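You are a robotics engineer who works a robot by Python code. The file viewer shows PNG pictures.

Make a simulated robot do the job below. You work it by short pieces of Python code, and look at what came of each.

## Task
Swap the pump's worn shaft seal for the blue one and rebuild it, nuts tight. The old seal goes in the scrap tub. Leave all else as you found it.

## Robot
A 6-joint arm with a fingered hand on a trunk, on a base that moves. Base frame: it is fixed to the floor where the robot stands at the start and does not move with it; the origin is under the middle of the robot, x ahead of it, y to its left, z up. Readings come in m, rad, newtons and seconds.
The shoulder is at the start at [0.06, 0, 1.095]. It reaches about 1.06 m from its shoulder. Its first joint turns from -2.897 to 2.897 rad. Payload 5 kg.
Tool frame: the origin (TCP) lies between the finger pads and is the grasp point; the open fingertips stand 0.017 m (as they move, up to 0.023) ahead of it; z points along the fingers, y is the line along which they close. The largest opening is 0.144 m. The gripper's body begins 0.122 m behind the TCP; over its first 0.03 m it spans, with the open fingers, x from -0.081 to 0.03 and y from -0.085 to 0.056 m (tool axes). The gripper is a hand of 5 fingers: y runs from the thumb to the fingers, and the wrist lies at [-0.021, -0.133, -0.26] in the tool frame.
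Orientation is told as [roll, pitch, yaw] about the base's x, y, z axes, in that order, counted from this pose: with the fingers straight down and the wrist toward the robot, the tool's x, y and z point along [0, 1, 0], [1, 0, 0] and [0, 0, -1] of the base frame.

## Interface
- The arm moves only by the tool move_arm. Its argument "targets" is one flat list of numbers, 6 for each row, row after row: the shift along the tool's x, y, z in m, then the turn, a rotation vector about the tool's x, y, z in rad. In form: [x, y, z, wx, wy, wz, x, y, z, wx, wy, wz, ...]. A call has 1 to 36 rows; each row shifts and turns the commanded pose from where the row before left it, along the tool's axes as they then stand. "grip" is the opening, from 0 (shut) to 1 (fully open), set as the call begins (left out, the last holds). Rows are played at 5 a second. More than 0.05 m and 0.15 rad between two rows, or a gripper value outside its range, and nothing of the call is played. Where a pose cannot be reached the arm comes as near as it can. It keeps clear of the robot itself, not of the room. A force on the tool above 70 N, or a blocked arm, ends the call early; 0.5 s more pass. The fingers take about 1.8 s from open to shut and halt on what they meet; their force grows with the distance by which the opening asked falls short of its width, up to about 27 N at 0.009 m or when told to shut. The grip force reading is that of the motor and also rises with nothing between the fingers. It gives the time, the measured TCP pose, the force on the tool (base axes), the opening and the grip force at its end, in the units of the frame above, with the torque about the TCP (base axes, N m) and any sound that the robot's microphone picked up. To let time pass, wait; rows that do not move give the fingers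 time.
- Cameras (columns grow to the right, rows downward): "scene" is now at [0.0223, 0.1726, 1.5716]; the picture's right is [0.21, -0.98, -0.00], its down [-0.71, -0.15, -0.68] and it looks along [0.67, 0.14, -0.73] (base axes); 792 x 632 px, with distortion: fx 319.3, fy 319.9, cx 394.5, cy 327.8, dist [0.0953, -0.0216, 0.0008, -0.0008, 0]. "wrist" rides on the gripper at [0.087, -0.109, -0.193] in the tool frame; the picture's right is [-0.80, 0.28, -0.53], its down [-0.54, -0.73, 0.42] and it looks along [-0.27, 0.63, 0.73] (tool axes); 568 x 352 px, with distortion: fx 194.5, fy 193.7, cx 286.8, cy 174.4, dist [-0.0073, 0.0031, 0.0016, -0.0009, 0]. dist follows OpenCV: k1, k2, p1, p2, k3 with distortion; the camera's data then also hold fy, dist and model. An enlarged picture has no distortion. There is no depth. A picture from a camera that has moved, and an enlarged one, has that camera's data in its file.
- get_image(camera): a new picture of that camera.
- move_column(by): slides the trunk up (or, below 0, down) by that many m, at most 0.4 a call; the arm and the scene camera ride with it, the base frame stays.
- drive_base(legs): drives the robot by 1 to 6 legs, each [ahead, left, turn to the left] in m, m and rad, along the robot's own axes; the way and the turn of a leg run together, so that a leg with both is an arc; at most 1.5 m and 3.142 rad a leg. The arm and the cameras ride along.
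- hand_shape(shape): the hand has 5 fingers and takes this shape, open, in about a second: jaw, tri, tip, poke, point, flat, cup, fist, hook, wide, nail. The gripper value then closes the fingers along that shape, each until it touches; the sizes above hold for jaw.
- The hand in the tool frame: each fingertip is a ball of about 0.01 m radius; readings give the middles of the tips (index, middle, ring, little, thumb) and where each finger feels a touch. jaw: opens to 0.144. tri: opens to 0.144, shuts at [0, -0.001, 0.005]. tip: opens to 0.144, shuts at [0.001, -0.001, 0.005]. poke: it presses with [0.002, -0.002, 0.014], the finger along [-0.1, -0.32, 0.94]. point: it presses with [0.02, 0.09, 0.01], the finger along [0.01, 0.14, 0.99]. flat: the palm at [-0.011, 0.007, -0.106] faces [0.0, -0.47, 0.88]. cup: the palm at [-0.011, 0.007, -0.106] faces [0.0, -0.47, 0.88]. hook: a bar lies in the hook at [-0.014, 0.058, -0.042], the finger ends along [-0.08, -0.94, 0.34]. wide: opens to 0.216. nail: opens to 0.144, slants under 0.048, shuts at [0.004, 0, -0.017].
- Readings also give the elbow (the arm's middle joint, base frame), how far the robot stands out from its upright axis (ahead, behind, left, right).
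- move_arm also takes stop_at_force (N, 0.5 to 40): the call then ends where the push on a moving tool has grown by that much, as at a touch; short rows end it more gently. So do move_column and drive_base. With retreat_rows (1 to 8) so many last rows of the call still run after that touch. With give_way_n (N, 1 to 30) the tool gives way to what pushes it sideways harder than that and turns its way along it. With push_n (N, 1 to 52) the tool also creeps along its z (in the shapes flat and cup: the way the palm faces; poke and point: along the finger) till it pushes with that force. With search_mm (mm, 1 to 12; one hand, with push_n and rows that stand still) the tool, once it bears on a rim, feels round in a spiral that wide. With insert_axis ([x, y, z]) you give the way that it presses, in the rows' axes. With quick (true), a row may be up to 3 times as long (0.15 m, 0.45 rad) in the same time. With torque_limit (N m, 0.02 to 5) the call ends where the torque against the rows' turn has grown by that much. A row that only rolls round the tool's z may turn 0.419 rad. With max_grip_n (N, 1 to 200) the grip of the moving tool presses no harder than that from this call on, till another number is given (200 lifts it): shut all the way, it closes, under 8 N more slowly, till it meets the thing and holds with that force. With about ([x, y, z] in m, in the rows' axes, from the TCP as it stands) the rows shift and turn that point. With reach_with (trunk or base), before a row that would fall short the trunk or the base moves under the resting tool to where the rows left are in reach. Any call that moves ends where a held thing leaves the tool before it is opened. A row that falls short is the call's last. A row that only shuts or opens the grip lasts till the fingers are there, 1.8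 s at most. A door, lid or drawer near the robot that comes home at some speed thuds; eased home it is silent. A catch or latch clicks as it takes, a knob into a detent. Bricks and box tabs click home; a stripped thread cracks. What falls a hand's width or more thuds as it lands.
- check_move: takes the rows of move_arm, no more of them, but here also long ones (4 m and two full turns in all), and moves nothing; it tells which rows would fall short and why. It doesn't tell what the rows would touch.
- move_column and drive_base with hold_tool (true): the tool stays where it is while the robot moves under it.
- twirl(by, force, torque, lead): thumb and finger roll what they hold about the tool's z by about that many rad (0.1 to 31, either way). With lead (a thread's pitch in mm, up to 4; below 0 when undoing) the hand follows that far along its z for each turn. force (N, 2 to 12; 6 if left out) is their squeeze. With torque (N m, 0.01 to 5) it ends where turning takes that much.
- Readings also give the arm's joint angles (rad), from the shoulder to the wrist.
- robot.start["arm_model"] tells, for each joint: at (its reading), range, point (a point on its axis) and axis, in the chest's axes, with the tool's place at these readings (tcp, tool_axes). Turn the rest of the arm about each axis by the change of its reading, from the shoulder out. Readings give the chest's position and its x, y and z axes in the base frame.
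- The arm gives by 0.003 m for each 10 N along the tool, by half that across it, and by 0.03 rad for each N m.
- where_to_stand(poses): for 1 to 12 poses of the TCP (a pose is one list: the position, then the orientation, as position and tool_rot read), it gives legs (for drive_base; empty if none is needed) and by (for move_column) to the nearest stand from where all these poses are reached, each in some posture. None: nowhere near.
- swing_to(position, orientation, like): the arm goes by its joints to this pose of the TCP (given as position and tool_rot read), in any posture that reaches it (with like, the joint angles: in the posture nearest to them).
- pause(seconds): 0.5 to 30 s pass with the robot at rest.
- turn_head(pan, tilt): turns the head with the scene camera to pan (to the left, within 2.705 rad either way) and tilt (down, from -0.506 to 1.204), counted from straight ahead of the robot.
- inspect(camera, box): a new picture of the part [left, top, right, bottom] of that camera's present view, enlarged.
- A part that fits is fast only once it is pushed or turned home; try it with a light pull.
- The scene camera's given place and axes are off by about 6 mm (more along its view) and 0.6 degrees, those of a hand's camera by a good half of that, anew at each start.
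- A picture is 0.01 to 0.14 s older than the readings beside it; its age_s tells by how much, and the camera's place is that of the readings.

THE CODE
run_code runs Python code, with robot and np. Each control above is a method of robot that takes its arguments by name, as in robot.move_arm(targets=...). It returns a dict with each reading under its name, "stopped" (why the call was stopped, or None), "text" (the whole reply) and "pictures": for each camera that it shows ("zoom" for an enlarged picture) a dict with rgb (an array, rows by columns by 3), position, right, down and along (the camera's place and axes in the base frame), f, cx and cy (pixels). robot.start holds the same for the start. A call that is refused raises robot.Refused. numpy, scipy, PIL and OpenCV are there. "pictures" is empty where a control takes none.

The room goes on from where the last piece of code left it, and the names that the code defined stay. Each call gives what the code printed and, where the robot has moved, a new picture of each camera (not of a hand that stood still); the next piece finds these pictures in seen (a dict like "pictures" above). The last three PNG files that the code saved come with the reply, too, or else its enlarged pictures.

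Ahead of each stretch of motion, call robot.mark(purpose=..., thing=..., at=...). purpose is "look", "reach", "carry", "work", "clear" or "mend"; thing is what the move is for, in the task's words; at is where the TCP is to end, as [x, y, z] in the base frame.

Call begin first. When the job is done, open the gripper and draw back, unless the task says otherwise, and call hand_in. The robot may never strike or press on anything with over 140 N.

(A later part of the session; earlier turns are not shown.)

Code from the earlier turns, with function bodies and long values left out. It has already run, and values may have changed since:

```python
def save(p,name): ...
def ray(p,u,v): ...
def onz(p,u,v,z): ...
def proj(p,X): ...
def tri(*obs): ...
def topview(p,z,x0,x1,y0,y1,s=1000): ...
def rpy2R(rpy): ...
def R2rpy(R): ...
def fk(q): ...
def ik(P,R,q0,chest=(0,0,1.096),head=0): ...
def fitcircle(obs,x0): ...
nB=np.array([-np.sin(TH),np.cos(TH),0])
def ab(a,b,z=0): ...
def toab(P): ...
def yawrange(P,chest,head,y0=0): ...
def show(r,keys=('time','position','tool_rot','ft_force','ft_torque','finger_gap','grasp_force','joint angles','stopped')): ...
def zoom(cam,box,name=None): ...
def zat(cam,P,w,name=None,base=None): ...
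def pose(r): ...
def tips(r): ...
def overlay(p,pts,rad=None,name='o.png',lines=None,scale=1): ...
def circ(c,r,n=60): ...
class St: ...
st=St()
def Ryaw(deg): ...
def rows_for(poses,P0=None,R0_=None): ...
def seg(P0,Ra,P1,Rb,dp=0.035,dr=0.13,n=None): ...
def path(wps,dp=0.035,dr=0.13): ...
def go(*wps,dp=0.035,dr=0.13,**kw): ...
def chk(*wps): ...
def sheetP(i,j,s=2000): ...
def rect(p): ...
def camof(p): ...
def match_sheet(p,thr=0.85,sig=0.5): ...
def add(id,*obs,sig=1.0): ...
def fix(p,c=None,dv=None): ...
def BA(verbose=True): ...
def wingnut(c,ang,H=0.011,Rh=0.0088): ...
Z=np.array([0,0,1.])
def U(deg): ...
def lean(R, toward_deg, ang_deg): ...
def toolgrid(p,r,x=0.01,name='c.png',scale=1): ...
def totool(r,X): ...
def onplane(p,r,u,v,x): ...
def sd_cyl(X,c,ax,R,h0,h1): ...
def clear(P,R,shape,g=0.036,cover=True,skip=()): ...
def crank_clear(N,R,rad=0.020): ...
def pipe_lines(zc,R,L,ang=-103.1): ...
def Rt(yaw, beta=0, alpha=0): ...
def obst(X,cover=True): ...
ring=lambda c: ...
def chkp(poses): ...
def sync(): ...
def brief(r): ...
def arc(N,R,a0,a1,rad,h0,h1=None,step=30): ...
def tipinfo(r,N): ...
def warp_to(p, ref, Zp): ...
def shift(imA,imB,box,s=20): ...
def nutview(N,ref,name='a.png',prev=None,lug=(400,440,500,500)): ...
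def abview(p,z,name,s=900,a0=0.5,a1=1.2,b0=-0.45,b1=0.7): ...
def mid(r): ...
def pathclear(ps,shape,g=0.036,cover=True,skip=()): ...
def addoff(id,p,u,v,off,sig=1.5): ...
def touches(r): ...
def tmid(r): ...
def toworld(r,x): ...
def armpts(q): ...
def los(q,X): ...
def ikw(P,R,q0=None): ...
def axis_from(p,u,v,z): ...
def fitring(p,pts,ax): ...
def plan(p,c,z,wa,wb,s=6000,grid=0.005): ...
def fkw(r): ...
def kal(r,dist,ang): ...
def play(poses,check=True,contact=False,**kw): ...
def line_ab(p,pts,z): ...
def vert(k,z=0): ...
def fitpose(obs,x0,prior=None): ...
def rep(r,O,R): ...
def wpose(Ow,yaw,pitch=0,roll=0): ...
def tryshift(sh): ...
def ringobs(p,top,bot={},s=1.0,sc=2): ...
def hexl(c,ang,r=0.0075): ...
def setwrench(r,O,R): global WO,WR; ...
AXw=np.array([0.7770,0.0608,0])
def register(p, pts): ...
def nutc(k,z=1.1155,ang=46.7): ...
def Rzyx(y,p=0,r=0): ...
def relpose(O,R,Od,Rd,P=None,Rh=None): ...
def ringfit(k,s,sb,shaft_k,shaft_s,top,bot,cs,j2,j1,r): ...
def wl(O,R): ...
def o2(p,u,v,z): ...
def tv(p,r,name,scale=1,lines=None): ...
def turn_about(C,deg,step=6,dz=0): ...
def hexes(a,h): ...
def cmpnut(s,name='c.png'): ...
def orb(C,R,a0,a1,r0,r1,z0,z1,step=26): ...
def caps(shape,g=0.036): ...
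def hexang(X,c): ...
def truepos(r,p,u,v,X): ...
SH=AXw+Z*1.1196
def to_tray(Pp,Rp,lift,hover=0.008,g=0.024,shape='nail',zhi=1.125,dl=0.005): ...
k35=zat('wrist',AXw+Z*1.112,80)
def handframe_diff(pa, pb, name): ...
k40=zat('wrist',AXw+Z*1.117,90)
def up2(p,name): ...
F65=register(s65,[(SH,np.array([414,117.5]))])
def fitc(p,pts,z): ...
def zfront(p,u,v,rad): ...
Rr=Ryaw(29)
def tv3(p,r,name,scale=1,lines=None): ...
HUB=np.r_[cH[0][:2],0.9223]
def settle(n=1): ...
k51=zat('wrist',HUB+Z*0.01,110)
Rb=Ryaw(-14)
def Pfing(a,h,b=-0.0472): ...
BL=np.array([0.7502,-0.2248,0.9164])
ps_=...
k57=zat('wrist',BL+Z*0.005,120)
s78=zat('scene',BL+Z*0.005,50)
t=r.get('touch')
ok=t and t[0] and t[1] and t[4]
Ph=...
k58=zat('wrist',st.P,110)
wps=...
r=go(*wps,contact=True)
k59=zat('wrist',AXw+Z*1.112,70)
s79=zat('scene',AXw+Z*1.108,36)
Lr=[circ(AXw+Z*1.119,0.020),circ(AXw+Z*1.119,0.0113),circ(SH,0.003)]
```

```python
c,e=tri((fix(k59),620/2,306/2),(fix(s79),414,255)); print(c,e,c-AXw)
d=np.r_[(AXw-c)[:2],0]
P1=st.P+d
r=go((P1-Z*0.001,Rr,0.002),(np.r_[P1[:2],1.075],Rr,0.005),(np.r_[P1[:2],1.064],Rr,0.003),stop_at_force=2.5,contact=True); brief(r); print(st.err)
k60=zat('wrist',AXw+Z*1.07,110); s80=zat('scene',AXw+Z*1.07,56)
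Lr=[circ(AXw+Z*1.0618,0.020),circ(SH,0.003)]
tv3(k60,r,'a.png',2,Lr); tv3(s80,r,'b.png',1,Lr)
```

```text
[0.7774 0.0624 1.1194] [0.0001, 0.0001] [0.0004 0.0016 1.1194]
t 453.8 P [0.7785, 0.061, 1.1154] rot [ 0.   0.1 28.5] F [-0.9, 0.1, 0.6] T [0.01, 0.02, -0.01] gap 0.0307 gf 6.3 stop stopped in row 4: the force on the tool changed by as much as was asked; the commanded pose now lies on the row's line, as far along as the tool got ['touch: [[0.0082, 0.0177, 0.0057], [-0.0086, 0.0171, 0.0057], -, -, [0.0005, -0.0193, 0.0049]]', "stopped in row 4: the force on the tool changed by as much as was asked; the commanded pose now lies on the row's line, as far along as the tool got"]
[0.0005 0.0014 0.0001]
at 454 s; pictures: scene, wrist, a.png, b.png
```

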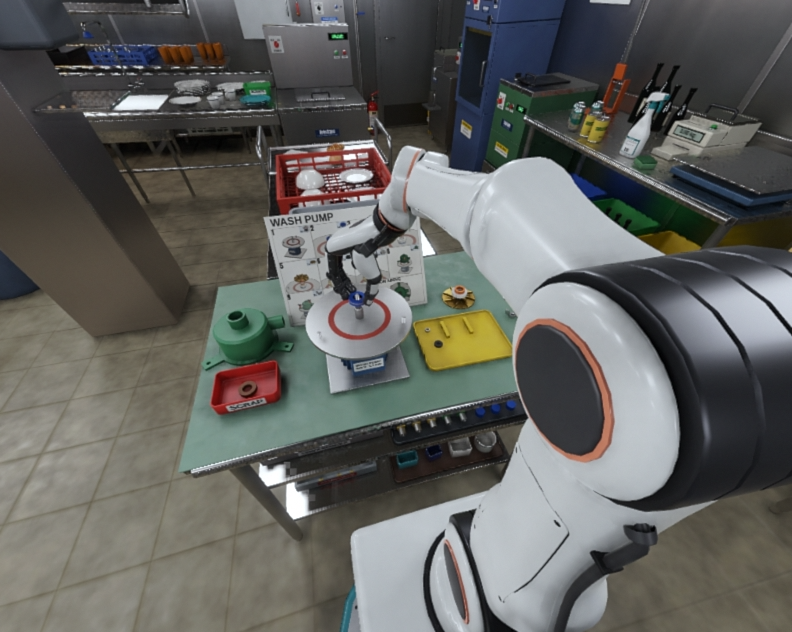

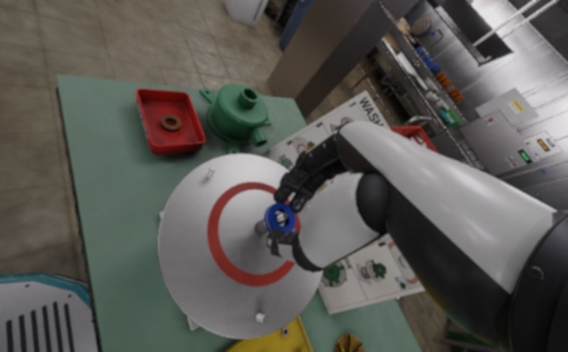

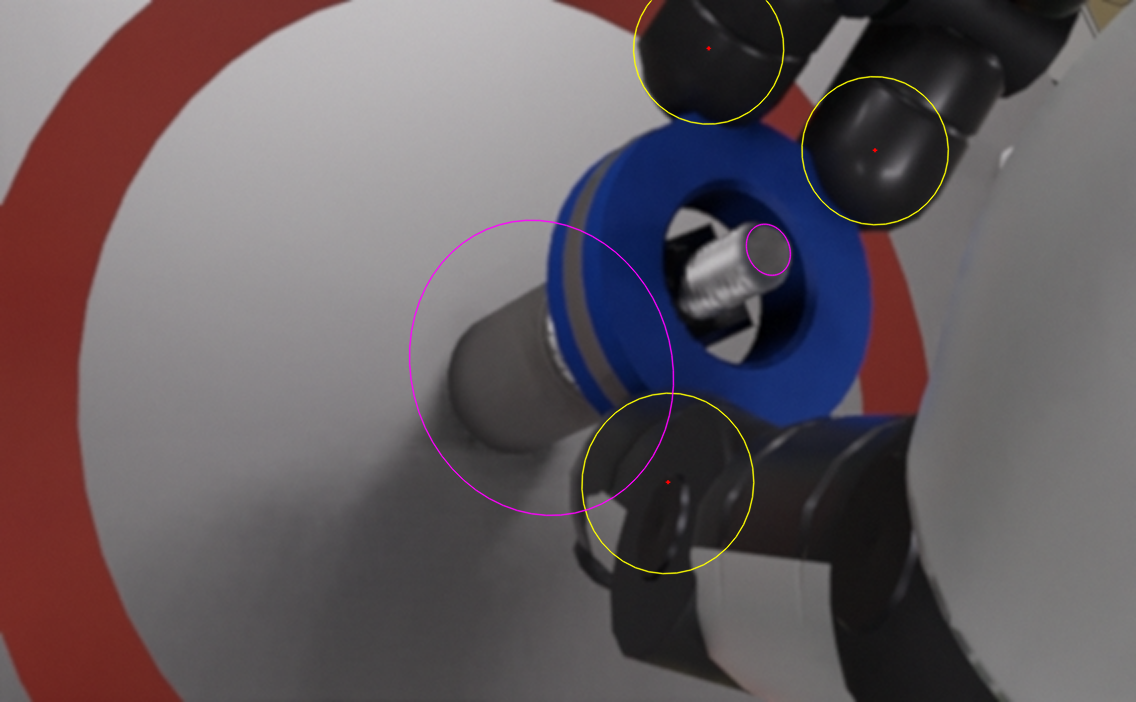

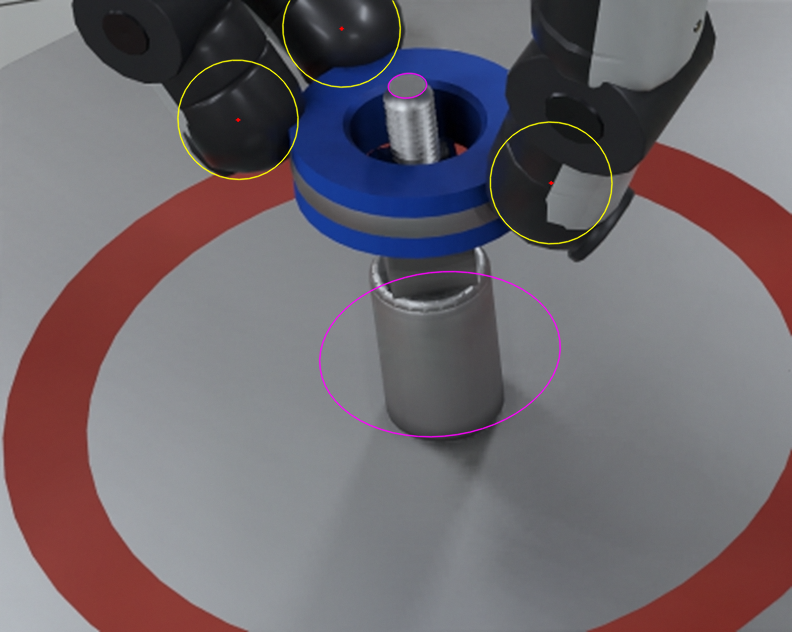

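```python
c,e=tri((fix(k60),742/2,272/2),(fix(s80),415,121)); print(c,e,c-AXw)
d=np.r_[(AXw-c)[:2],0]*0.8
P1=st.P+d
r=go((P1-Z*0.002,Rr,0.002),(np.r_[P1[:2],1.075],Rr,0.005),(np.r_[P1[:2],1.064],Rr,0.003),stop_at_force=3.5,contact=True); brief(r); print(st.err)
k60=zat('wrist',AXw+Z*1.07,110); s80=zat('scene',AXw+Z*1.07,56)
tv3(k60,r,'a.png',2,Lr); tv3(s80,r,'b.png',1,Lr)
```

```text
[0.7787 0.0595 1.1104] [0.0001, 0.0001] [ 0.0017 -0.0013  1.1104]
t 457.3 P [0.7766, 0.0606, 1.0683] rot [-0.1  0.  28.5] F [2.2, -1.1, -0.2] T [-0.04, -0.04, 0.05] gap 0.0316 gf 6.0 stop stopped in row 14: the force on the tool changed by as much as was asked; the commanded pose now lies on the row's line, as far along as the tool got ['touch: [[0.007, 0.0182, 0.0057], [-0.0075, 0.0176, 0.0059], -, -, [-0.0007, -0.0194, 0.0055]]', "stopped in row 14: the force on the tool changed by as much as was asked; the commanded pose now lies on the row's line, as far along as the tool got"]
[-0.     -0.0001  0.    ]
at 457 s; pictures: scene, wrist, a.png, b.png
```

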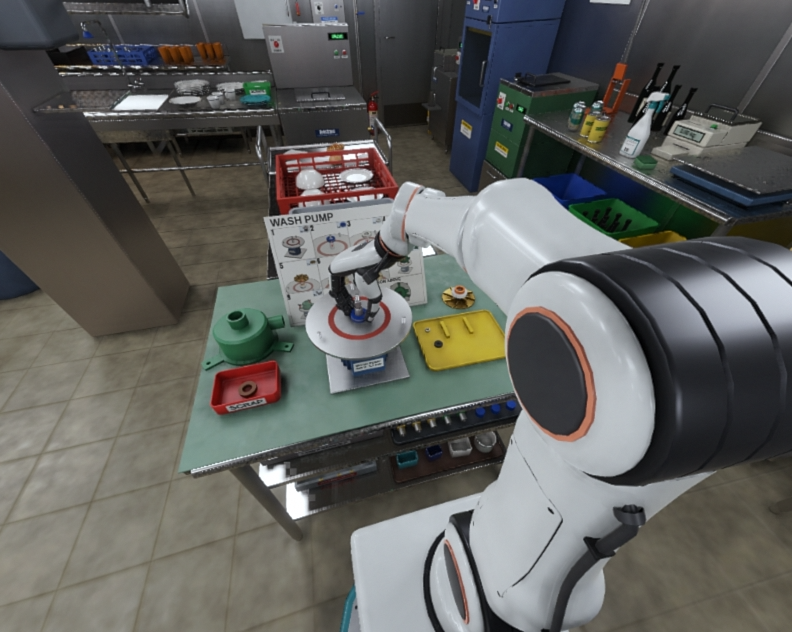

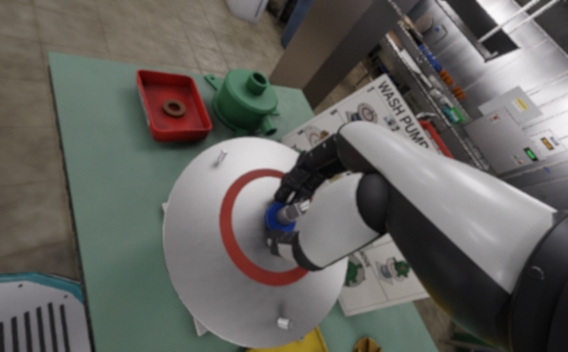

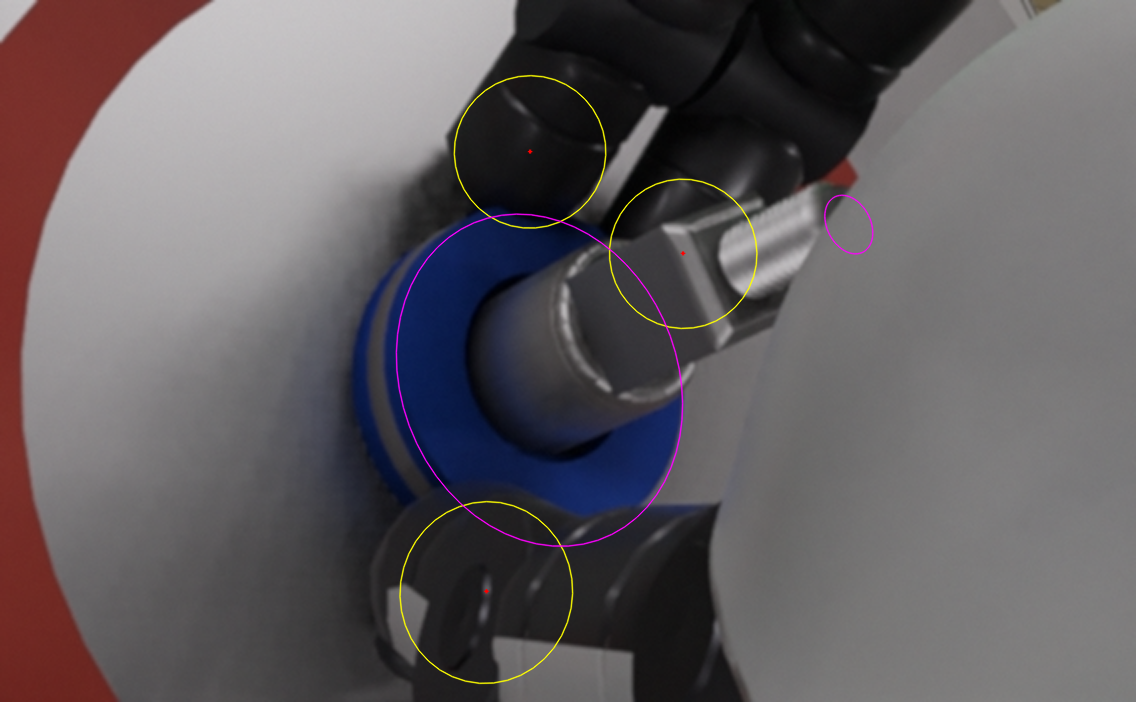

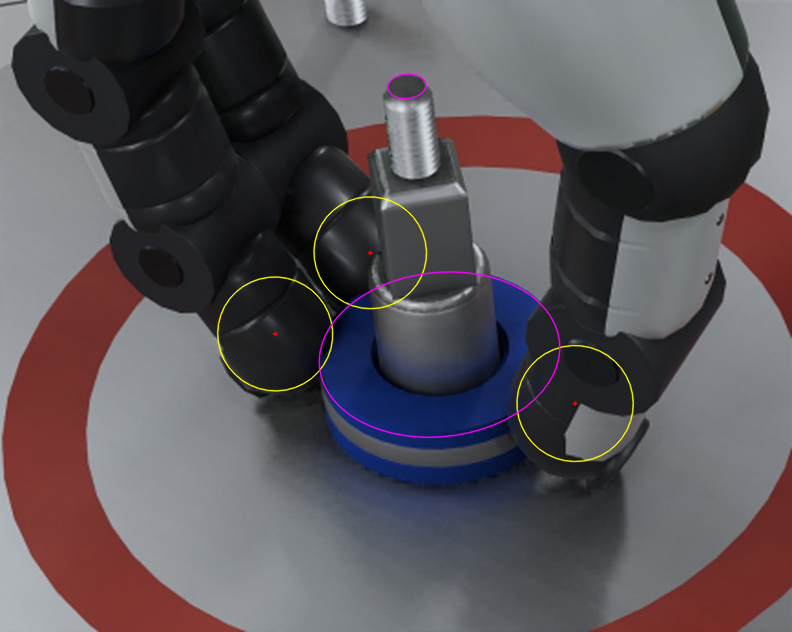

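```python
robot.mark(purpose='clear',thing='blue seal',at=[float(x) for x in st.P+Z*0.08])
r=play([(st.P,st.R)]*2,grip=0.058/0.144,contact=True,check=False); brief(r)
K=fix(k51); cR=fitc(K,[(u/2,v/2) for u,v in [(530,142),(430,200),(388,300),(420,440),(500,528),(575,550),(680,512),(733,400)]],0.9313); cS=fitc(K,[(u/2,v/2) for u,v in [(595,181),(515,232),(498,310),(545,420),(630,459),(710,415),(729,340),(680,225)]],0.941); print(cR,cS)
Pg=np.r_[cR[0][:2],0.9268]-Rr@np.array([0,-0.0004,0.0048]); print(Pg)
robot.mark(purpose='reach',thing='white ring with orange spacer',at=[float(x) for x in Pg])
wps=[(st.P+Z*0.03,Rr,0.015),(st.P+Z*0.078,Rr,0.025),(ab(0.80,0.08,1.145),Rr,0.035),(ab(0.875,-0.07,1.06),Rr,0.04),(Pg+Z*0.05,Rr,0.035),(Pg+Z*0.022,Rr,0.014),(Pg+Z*0.014,Rr,0.004)]
r=go(*wps,contact=True); brief(r); print(st.err)
k61=zat('wrist',HUB+Z*0.012,110); s81=zat('scene',AXw+Z*1.07,50,'c.png')
Lr=[circ(np.r_[cR[0][:2],0.9313],0.024),circ(np.r_[cS[0][:2],0.941],0.016)]
tv3(k61,r,'a.png',2,Lr)
```

```text
t 459.1 P [0.7762, 0.0615, 1.0672] rot [ 0.   0.1 28.5] F [-0.1, -0.1, 0.0] T [-0.02, -0.01, 0.04] gap 0.0592 gf 0.2 stop None ['mean force: [0.46, -0.13, 0.53]']
(array([ 0.8537, -0.3019,  0.0237]), np.float64(0.0006)) (array([ 0.854 , -0.3021,  0.0157]), np.float64(0.0004))
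[ 0.854  -0.3017  0.9316]
t 464.8 P [0.852, -0.3002, 0.9454] rot [ 0.  0. 29.] F [-0.1, -0.3, 0.4] T [-0.02, 0.03, 0.05] gap 0.0592 gf 0.1 stop None []
[-0.002   0.0015 -0.0002]
at 465 s; pictures: scene, wrist, c.png, a.png
```

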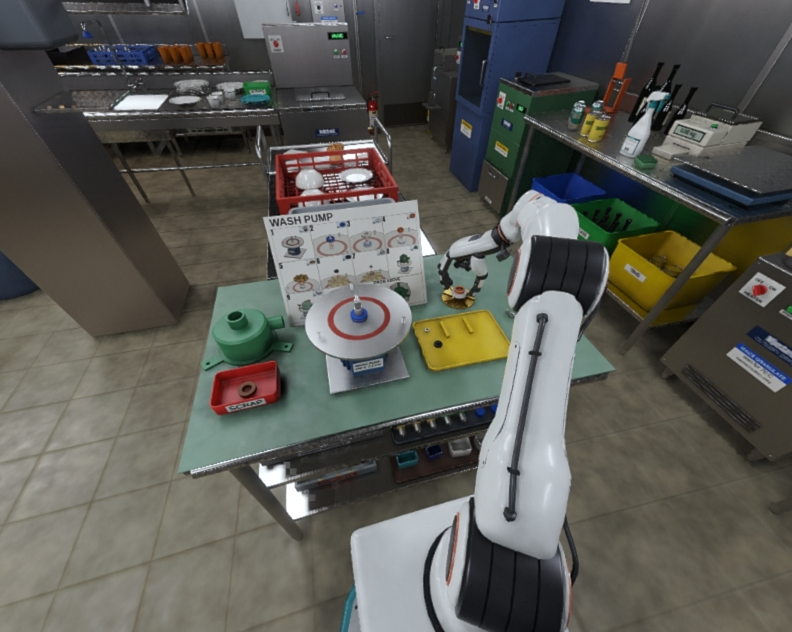

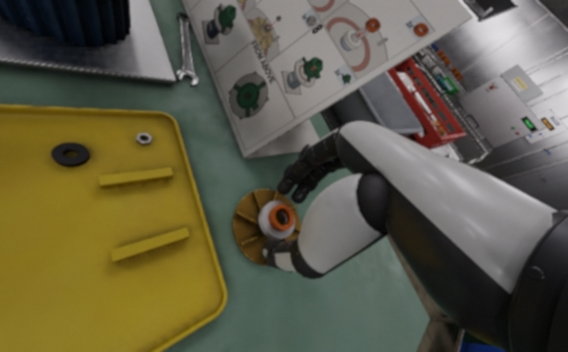

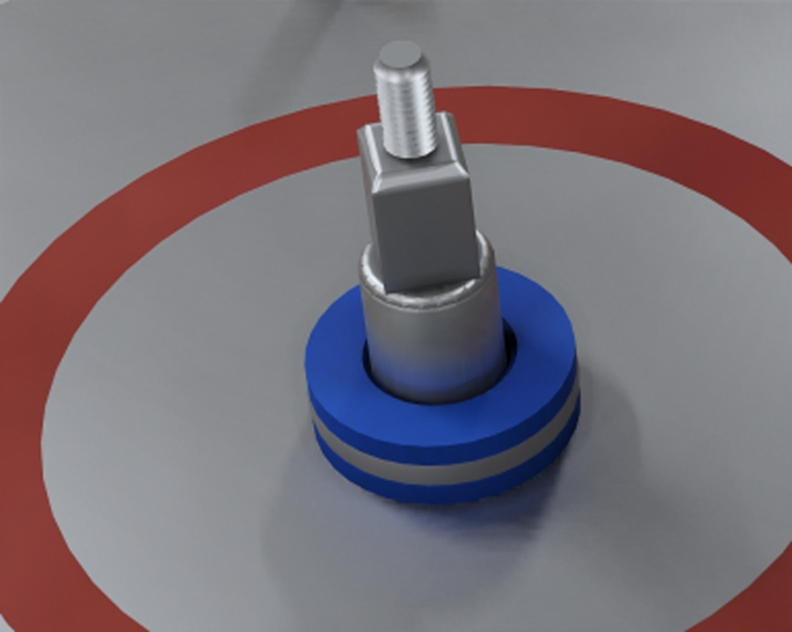

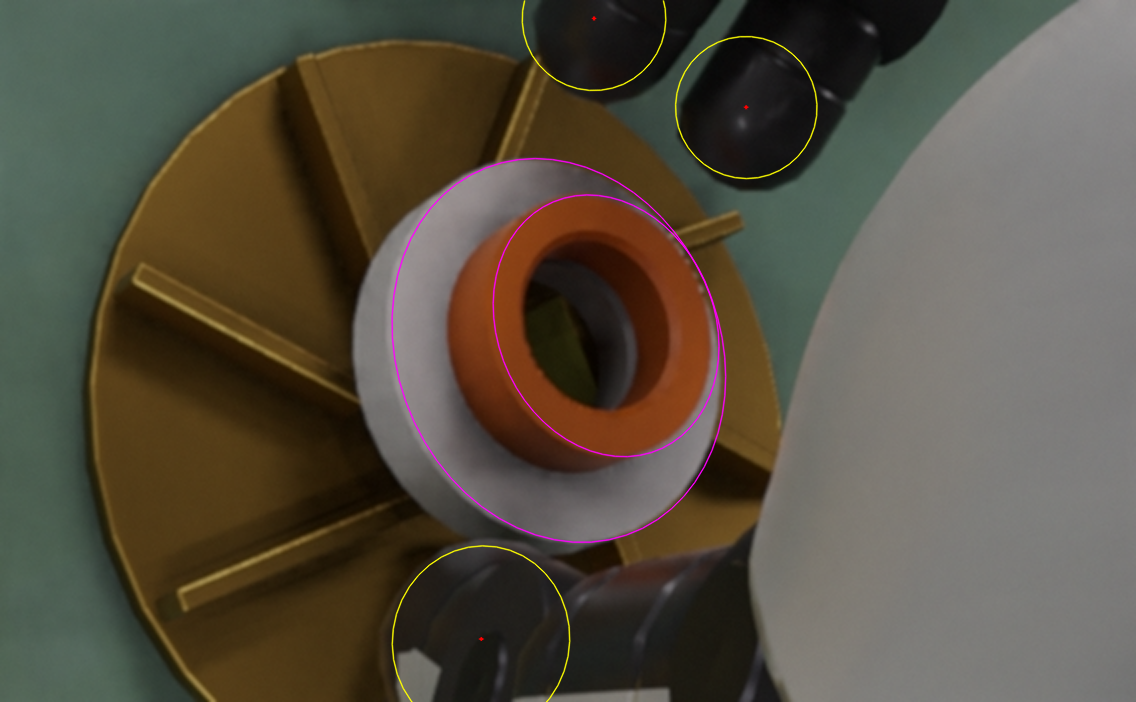

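```python
st.P=st.P+np.array([-0.0013,0.0008,0])
r=go((Pg+Z*0.006,Rr,0.004),(Pg,Rr,0.003),stop_at_force=3,contact=True); brief(r)
r=play([(st.P,st.R)]*5,grip=0,max_grip_n=10,contact=True,check=False); brief(r); print(r['fingertips'])
t=r.get('touch'); ok=t and t[0] and t[1] and t[4]
if ok:
    Ph=np.r_[(AXw-Rr@np.array([0.0,-0.0004,0]))[:2],1.142]
    robot.mark(purpose='carry',thing='white ring with orange spacer',at=[float(x) for x in np.r_[Ph[:2],1.071]])
    wps=[(st.P+Z*0.008,Rr,0.004),(st.P+Z*0.05,Rr,0.016),(ab(0.875,-0.07,1.06),Rr,0.028),(ab(0.80,0.08,1.146),Rr,0.03),(Ph+Z*0.004-nB*0.03,Rr,0.028),(Ph,Rr,0.011),(np.r_[Ph[:2],1.124],Rr,0.006),(np.r_[Ph[:2],1.116],Rr,0.003)]
    r=go(*wps,contact=True); brief(r); print(st.err)
k62=zat('wrist',AXw+Z*1.115,80); s82=zat('scene',AXw+Z*1.11,40)
Lr=[circ(AXw+Z*1.1157,0.024),circ(AXw+Z*1.1255,0.016),circ(SH,0.003)]
tv3(k62,r,'a.png',2,Lr); tv3(s82,r,'b.png',1,Lr)
```

```text
t 466.4 P [0.8543, -0.3034, 0.9326] rot [ 0.1 -0.1 29. ] F [0.3, -0.4, 0.8] T [-0.01, 0.05, -0.03] gap 0.0592 gf 0.1 stop None []
t 468.5 P [0.8544, -0.3033, 0.933] rot [-0.1 -0.1 29. ] F [0.0, -0.5, -0.3] T [0.02, -0.02, -0.04] gap 0.0388 gf 9.6 stop None ['mean force: [0.1, -0.06, 0.2]', 'touch: [[0.0079, 0.023, 0.006], [-0.0084, 0.0206, 0.0051], -, -, [0.0004, -0.0224, 0.004]]']
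[[0.0119, 0.0292, 0.0058], [-0.0133, 0.0281, 0.0054], [-0.0351, -0.0086, -0.0912], [-0.0519, -0.009, -0.0986], [0.0002, -0.0324, 0.004]]
t 475.8 P [0.7782, 0.06, 1.1162] rot [-0.1 -0.1 29. ] F [0.2, -0.3, -0.7] T [0.01, 0.0, -0.01] gap 0.0387 gf 10.5 stop None ['touch: [[0.0087, 0.0223, 0.005], [-0.009, 0.0213, 0.0061], -, -, [-0.0001, -0.0225, 0.0038]]']
[ 0.0009 -0.001   0.0002]
at 476 s; pictures: scene, wrist, a.png, b.png
```

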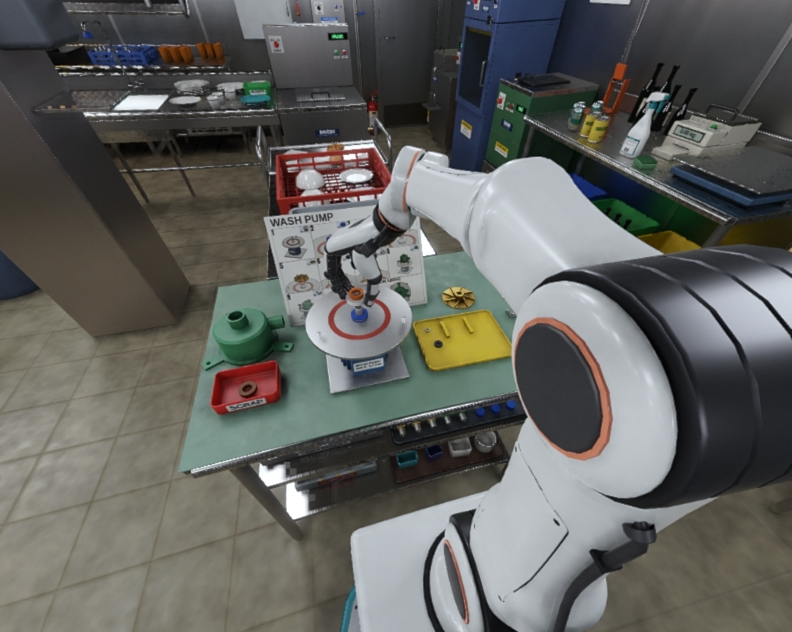

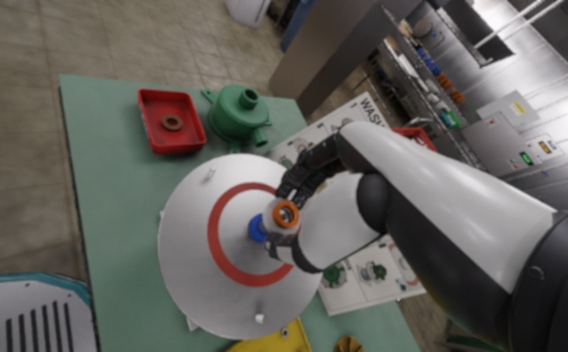

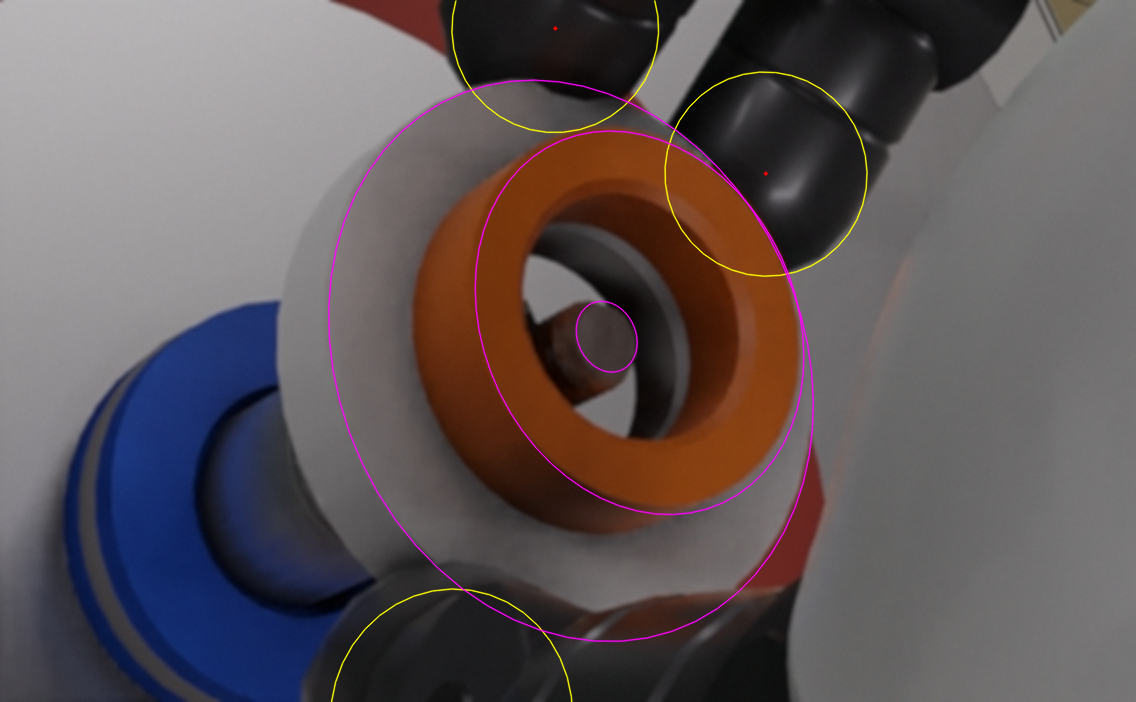

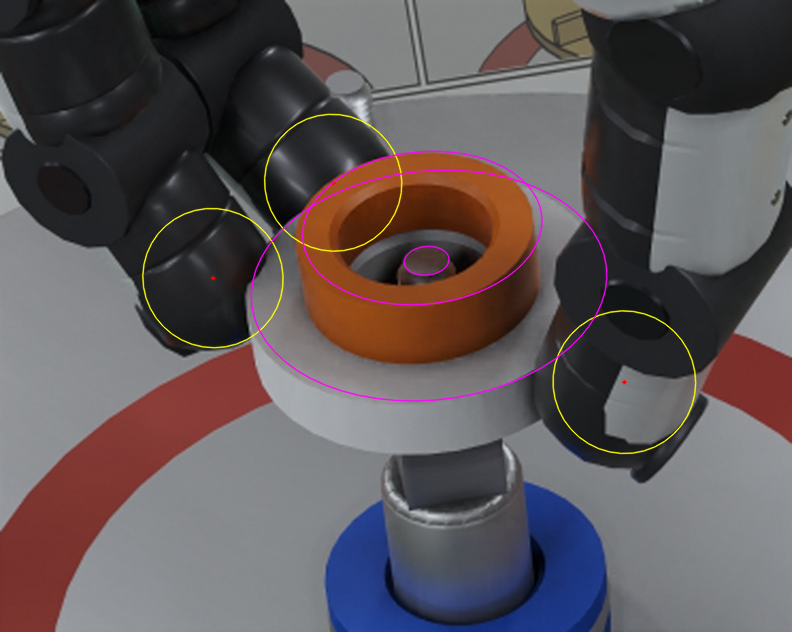

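```python
P1=st.P+np.array([0,-0.0002,0])
r=go((np.r_[P1[:2],1.078],Rr,0.005),(np.r_[P1[:2],1.067],Rr,0.003),stop_at_force=3.5,contact=True); brief(r); print(st.err)
k63=zat('wrist',AXw+Z*1.08,110); s83=zat('scene',AXw+Z*1.08,56)
Lr=[circ(AXw+Z*1.071,0.024),circ(AXw+Z*1.0805,0.016),circ(SH,0.003)]
tv3(k63,r,'a.png',2,Lr); tv3(s83,r,'b.png',1,Lr)
```

```text
t 478.7 P [0.7767, 0.0615, 1.0719] rot [-0.1 -0.1 29. ] F [0.8, 0.5, 0.3] T [0.07, -0.04, 0.0] gap 0.0399 gf 9.9 stop stopped in row 12: the force on the tool changed by as much as was asked; the commanded pose now lies on the row's line, as far along as the tool got ['touch: [[0.008, 0.022, 0.0046], [-0.0091, 0.0207, 0.005], -, -, [-0.0007, -0.0233, 0.0036]]', "stopped in row 12: the force on the tool changed by as much as was asked; the commanded pose now lies on the row's line, as far along as the tool got"]
[-0.0006  0.0007 -0.    ]
at 479 s; pictures: scene, wrist, a.png, b.png
```

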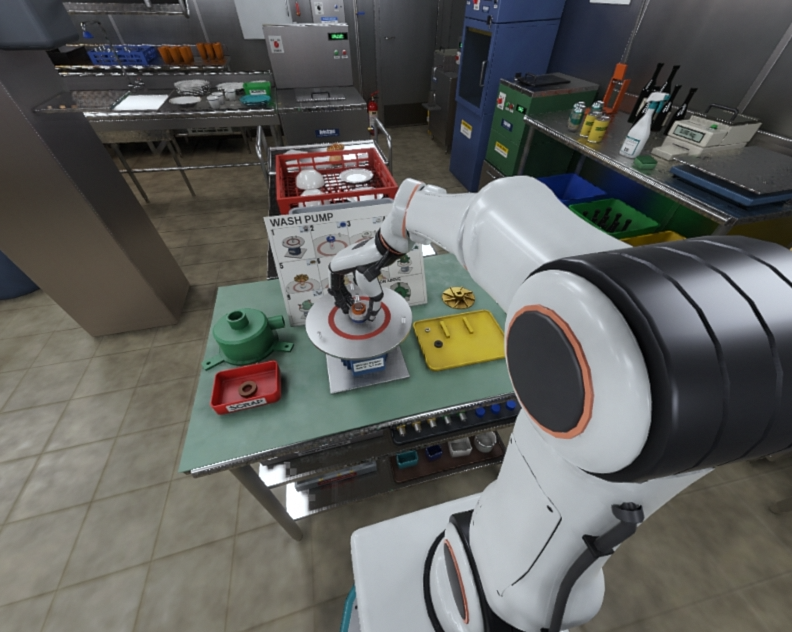

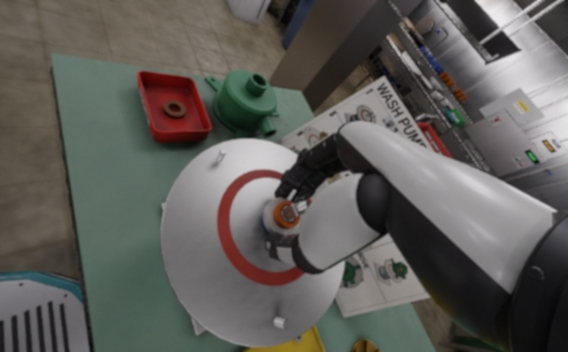

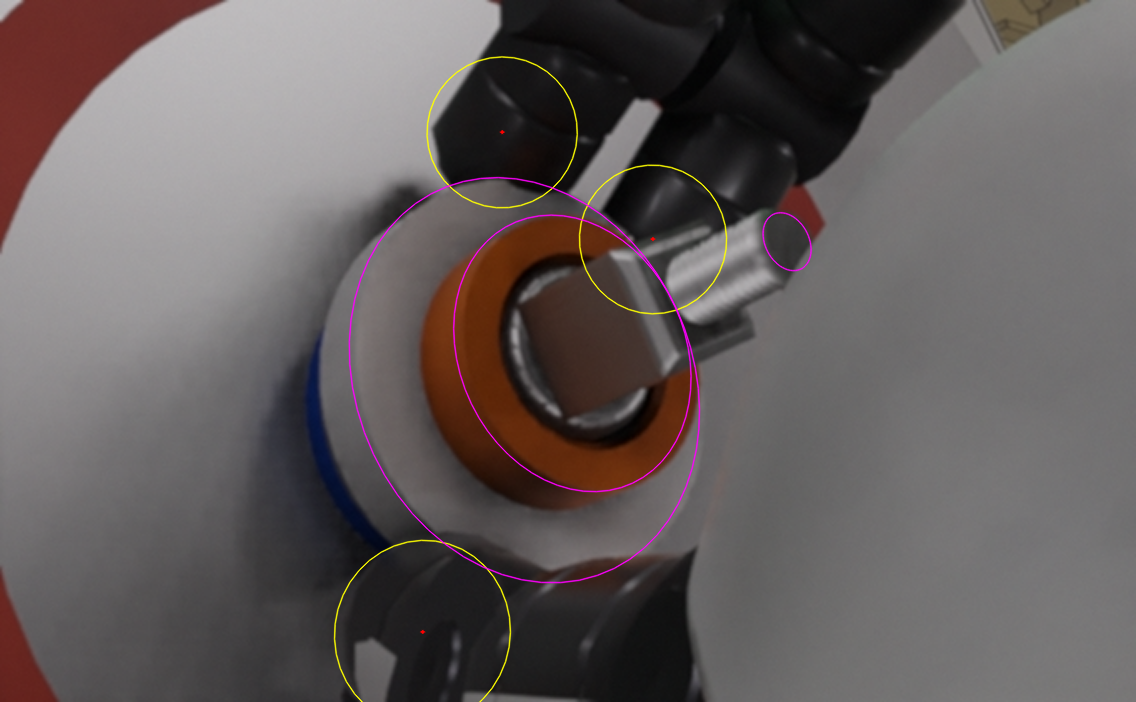

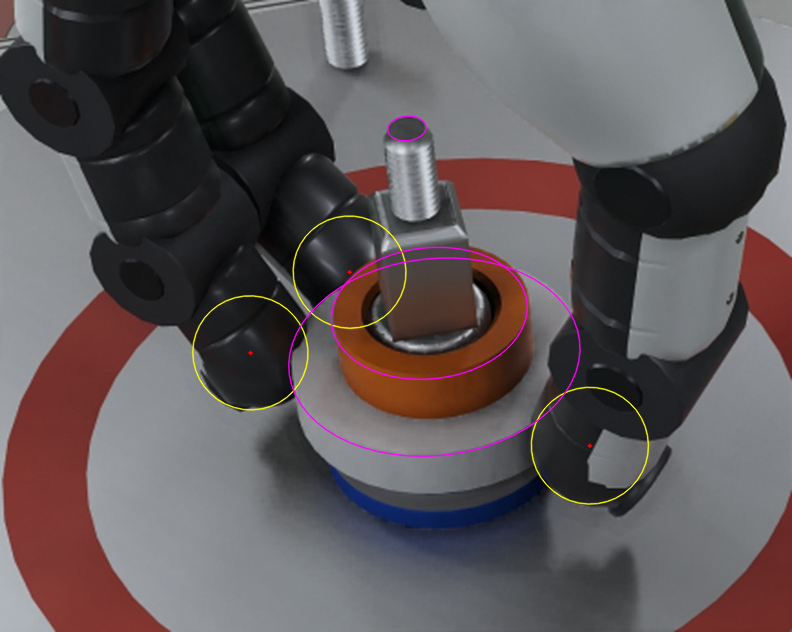

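```python
robot.mark(purpose='clear',thing='white ring with orange spacer',at=[float(x) for x in st.P+Z*0.075])
r=play([(st.P,st.R)]*2,grip=0.058/0.144,contact=True,check=False); brief(r)
Ri=Ryaw(28.5); HUB2=np.array([0.8535,-0.3020,0.9223])
Pg=HUB2-Z*0.0036-Ri@np.array([0.0003,-0.0008,0.0048]); print(Pg)
robot.mark(purpose='reach',thing='impeller',at=[float(x) for x in Pg])
r=go((st.P+Z*0.03,Rr,0.015),(st.P+Z*0.075,Rr,0.025),(ab(0.80,0.08,1.14),Rr,0.035),contact=True)
r=robot.hand_shape(shape='tip'); st.r=r
r=go((ab(0.875,-0.07,1.05),Ri,0.04),(Pg+Z*0.05,Ri,0.033),(Pg+Z*0.027,Ri,0.012),(Pg+Z*0.019,Ri,0.004),grip=0.037/0.144,max_grip_n=200,contact=True); brief(r); print(st.err)
k64=zat('wrist',HUB2,90); s84=zat('scene',AXw+Z*1.082,50,'c.png')
Lr=[circ(HUB2,0.015),circ(HUB2-Z*0.0181,0.051)]
tv(k64,r,'a.png',2,Lr)
```

```text
t 480.4 P [0.7766, 0.0614, 1.0716] rot [-0.1 -0.1 29. ] F [0.2, -0.3, -0.2] T [0.01, -0.04, 0.01] gap 0.058 gf 0.1 stop None ['mean force: [0.19, 0.02, 0.62]']
[ 0.8543 -0.3019  0.9235]
t 487.7 P [0.8544, -0.3024, 0.9416] rot [ 0.2  0.2 28.7] F [-0.4, 0.9, 0.0] T [0.02, 0.01, -0.02] gap 0.0359 gf 0.1 stop None []
[ 0.0001 -0.0005 -0.0009]
at 488 s; pictures: scene, wrist, c.png, a.png
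```

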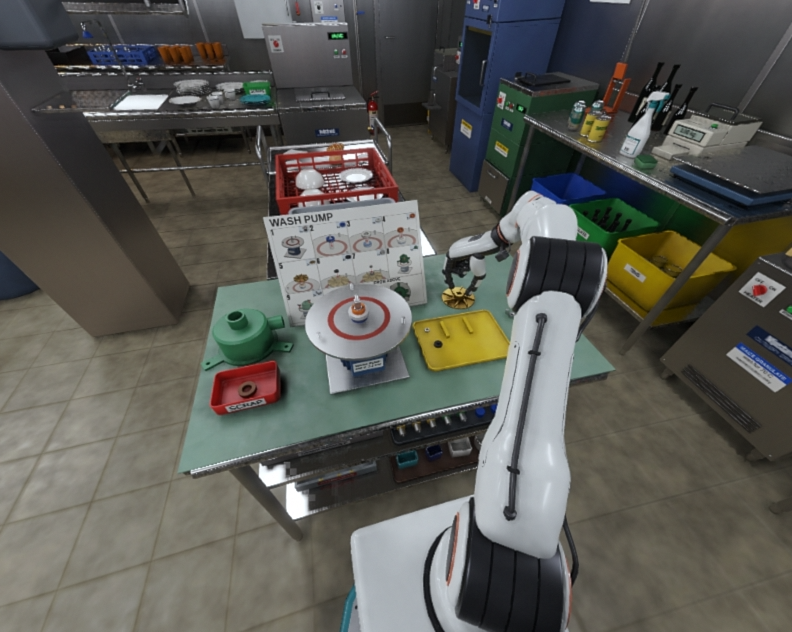

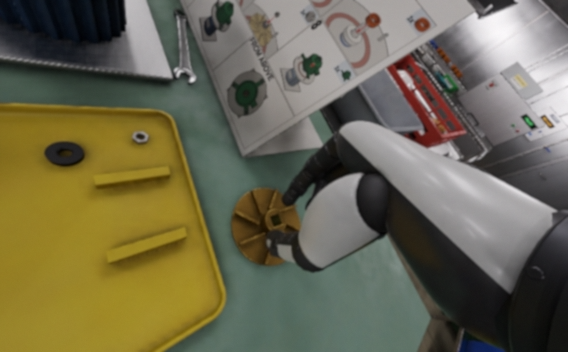

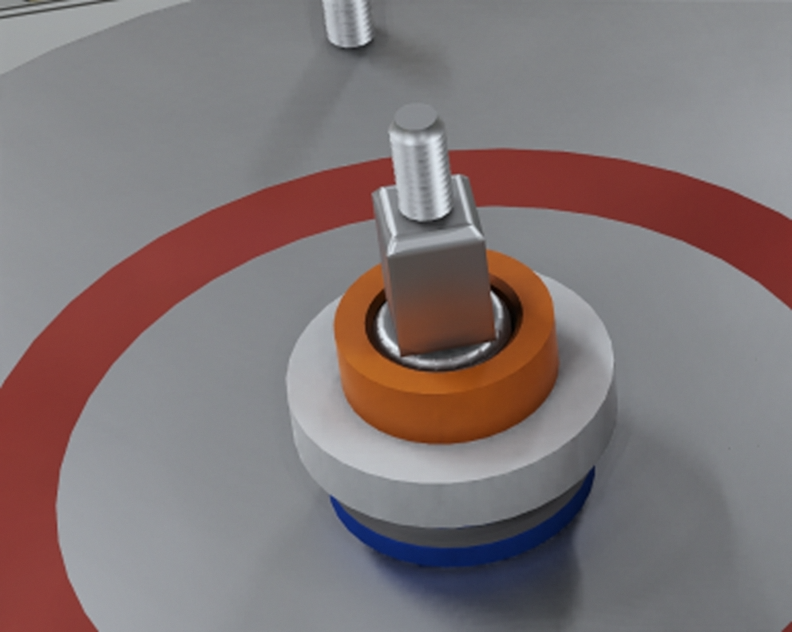

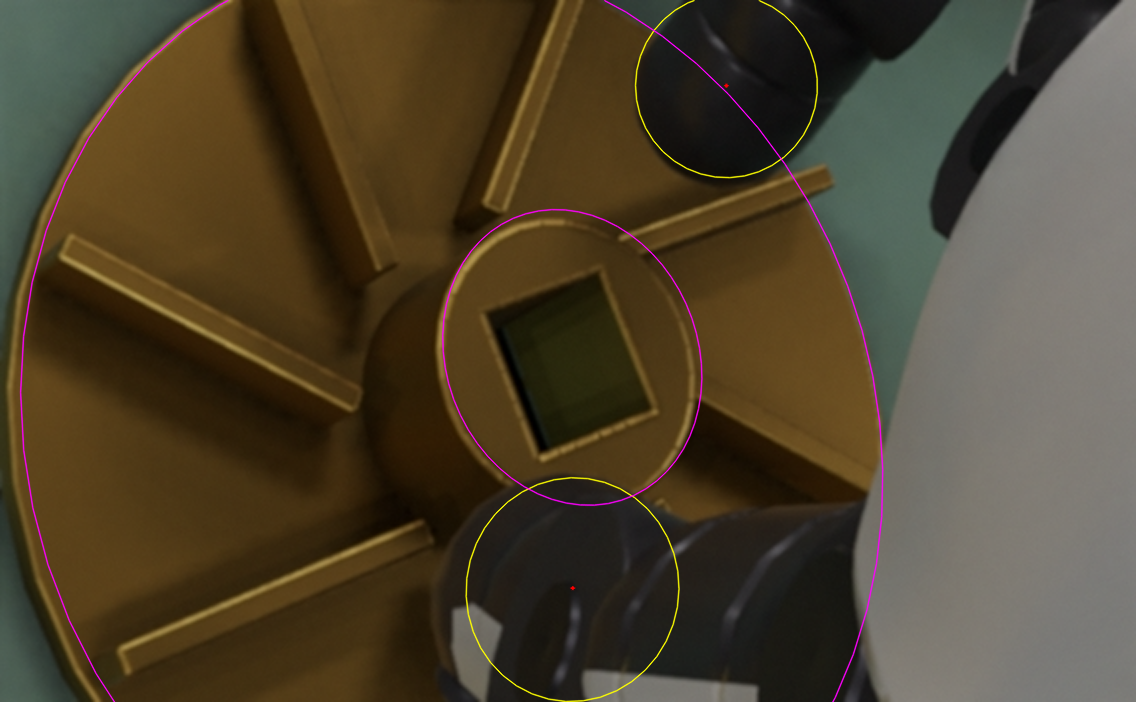

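```python
def sq(p,pts,z,sc=2):
    X=np.array([onz(p,u/sc,v/sc,z) for u,v in pts]); c=X.mean(0); a=np.arctan2(*(X-c)[:,1::-1].T)
    return c,(np.degrees(np.angle(np.exp(4j*a).mean()))/4)%90-45,np.linalg.norm(X-c,axis=1).mean()*2**.5
cI,aI,wI=sq(fix(k64),[(483,314),(602,268),(659,413),(540,461)],0.9223); print('now',cI,aI,wI,totool(r,cI))
print('orig',sq(fix(k35),[(446,329),(575,287),(636,440),(505,495)],1.1033))
print('as held',sq(fix(k40),[(494,300),(614,262),(671,411),(551,453)],1.1163))
print('shaft',np.degrees(np.arctan2(*(onz(F65,400,355,1.080)-onz(F65,494,340,1.080))[1::-1]))-90, np.linalg.norm(onz(F65,400,355,1.080)-onz(F65,494,340,1.080)))
Pm,Rm=pose(r)
d=(cI-Z*0.0036-Ri@np.array([0.0003,-0.0008,0.0048]))-Pm; print(d)
d[2]=0.9235-st.P[2]+0.0003
r=go((st.P+d*np.array([1,1,0.5]),Ri,0.005),(st.P+d,Ri,0.004),stop_at_force=3,contact=True); brief(r)
r=play([(st.P,st.R)]*7,grip=0,max_grip_n=200,contact=True,check=False); brief(r); print(r['fingertips'][0],r['fingertips'][4])
k65=zat('wrist',HUB2,90); s85=zat('scene',HUB2,44); tv(k65,r,'a.png',2,Lr); tv(s85,r,'b.png',1,Lr)
```

```text
now [ 0.8525 -0.3026  0.9223] -14.706893633180073 0.015359830300526286 [ 0.0007 -0.0017  0.0193]
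orig (array([0.7774, 0.0598, 1.1033]), np.float64(-12.522945036653574), np.float64(0.015091174554314973))
as held (array([0.7779, 0.0599, 1.1163]), np.float64(-16.595739264724664), np.float64(0.015178964343717407))
shaft -14.817228370639782 0.013726882913658721
[-0.001  -0.0001 -0.0181]
t 489.1 P [0.8535, -0.3042, 0.925] rot [ 0.2  0.2 28.6] F [0.8, 0.2, 0.0] T [0.01, 0.0, 0.02] gap 0.0359 gf 0.1 stop None []
t 491.2 P [0.8539, -0.3038, 0.9252] rot [ 0.2  0.1 28.6] F [-0.8, 1.1, -0.3] T [-0.03, -0.03, 0.05] gap 0.0251 gf 16.8 stop None ['mean force: [-0.17, -0.07, 0.83]', 'touch: [[-0.0004, 0.0171, 0.0068], -, -, -, [-0.001, -0.0134, 0.004]]']
[0.0004, 0.0225, 0.0047] [-0.0002, -0.0213, 0.0044]
at 491 s; pictures: scene, wrist, a.png, b.png
```

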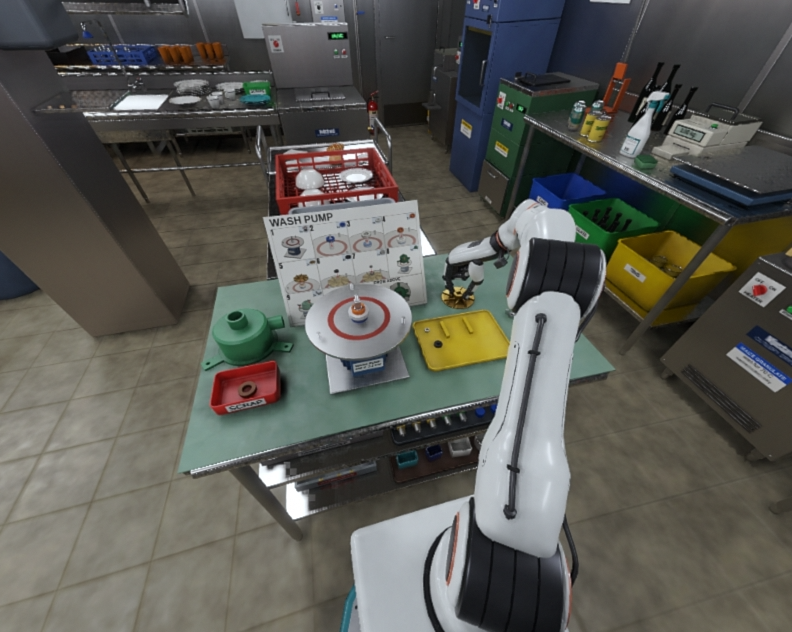

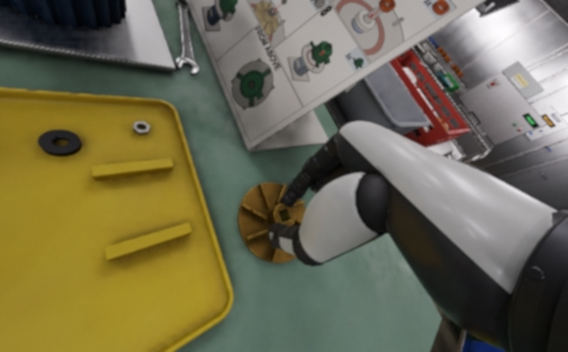

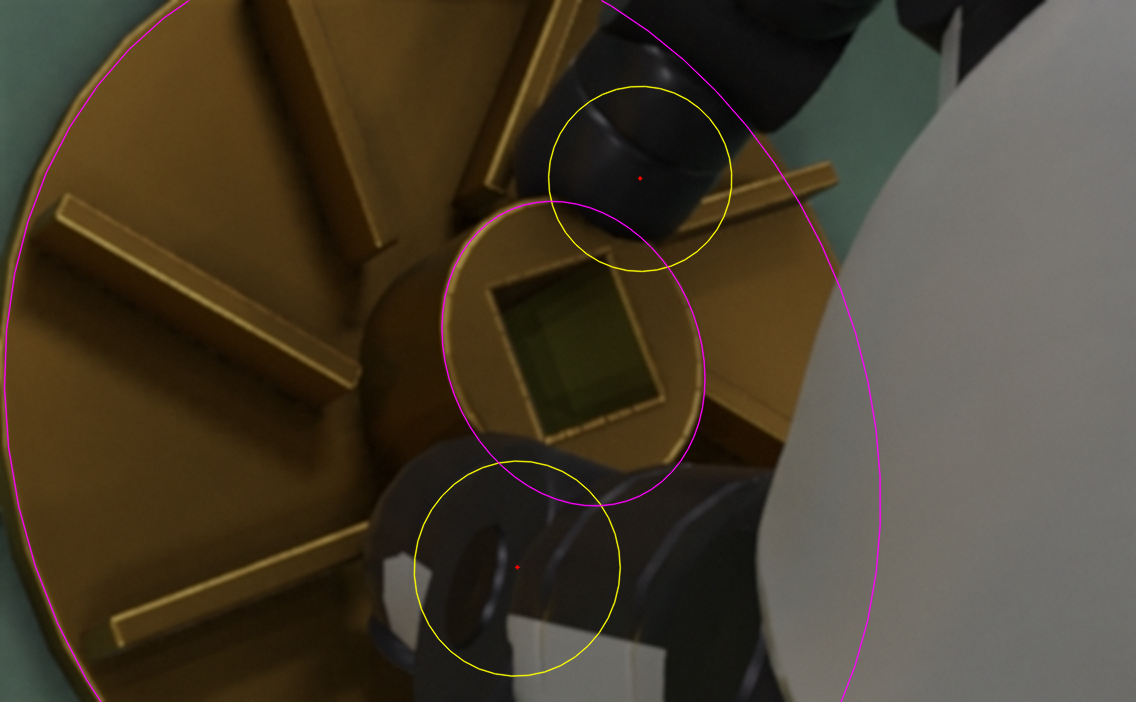

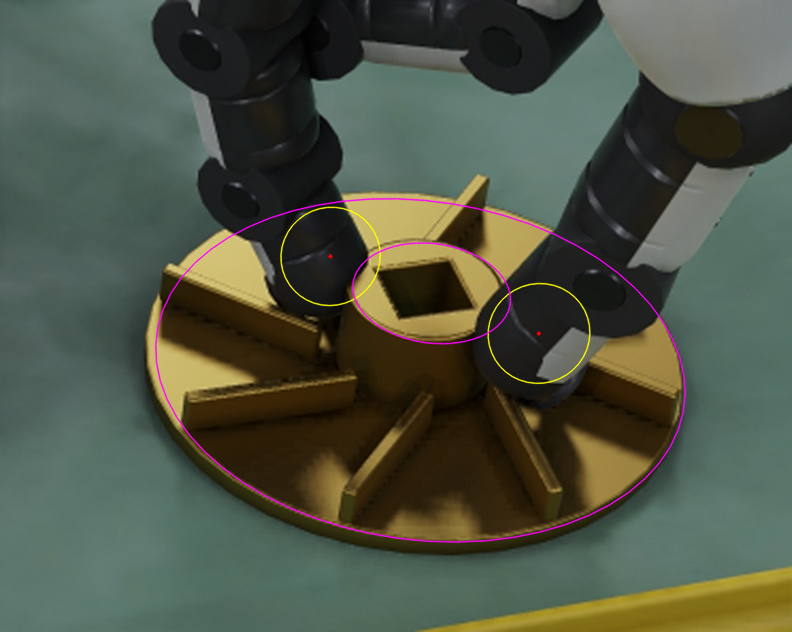

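```python
robot.mark(purpose='carry',thing='impeller',at=[float(x) for x in np.r_[AXw[:2],1.105]])
r=play([(st.P,st.R)]*2+seg(st.P,st.R,st.P+Z*0.009,st.R,n=4)+[(st.P+Z*0.009,st.R)],contact=True,check=False); brief(r); print(r['fingertips'][0],r['fingertips'][4])
k66=zat('wrist',HUB2+Z*0.009,90); s86=zat('scene',HUB2+Z*0.005,44)
Lr=[circ(HUB2+Z*0.008,0.015),circ(HUB2-Z*0.0101,0.051)]
tv(k66,r,'a.png',2,Lr); tv(s86,r,'b.png',1,Lr)
```

```text
t 493.1 P [0.8536, -0.304, 0.9325] rot [ 0.2  0.2 28.7] F [0.2, 0.3, -4.5] T [0.0, 0.01, -0.01] gap 0.024 gf 26.8 stop None ['touch: [[0.0009, 0.0165, 0.0059], -, -, -, [-0.0007, -0.0134, 0.0035]]']
[0.0028, 0.0236, 0.0056] [-0.0002, -0.0213, 0.0044]
at 493 s; pictures: scene, wrist, a.png, b.png
```

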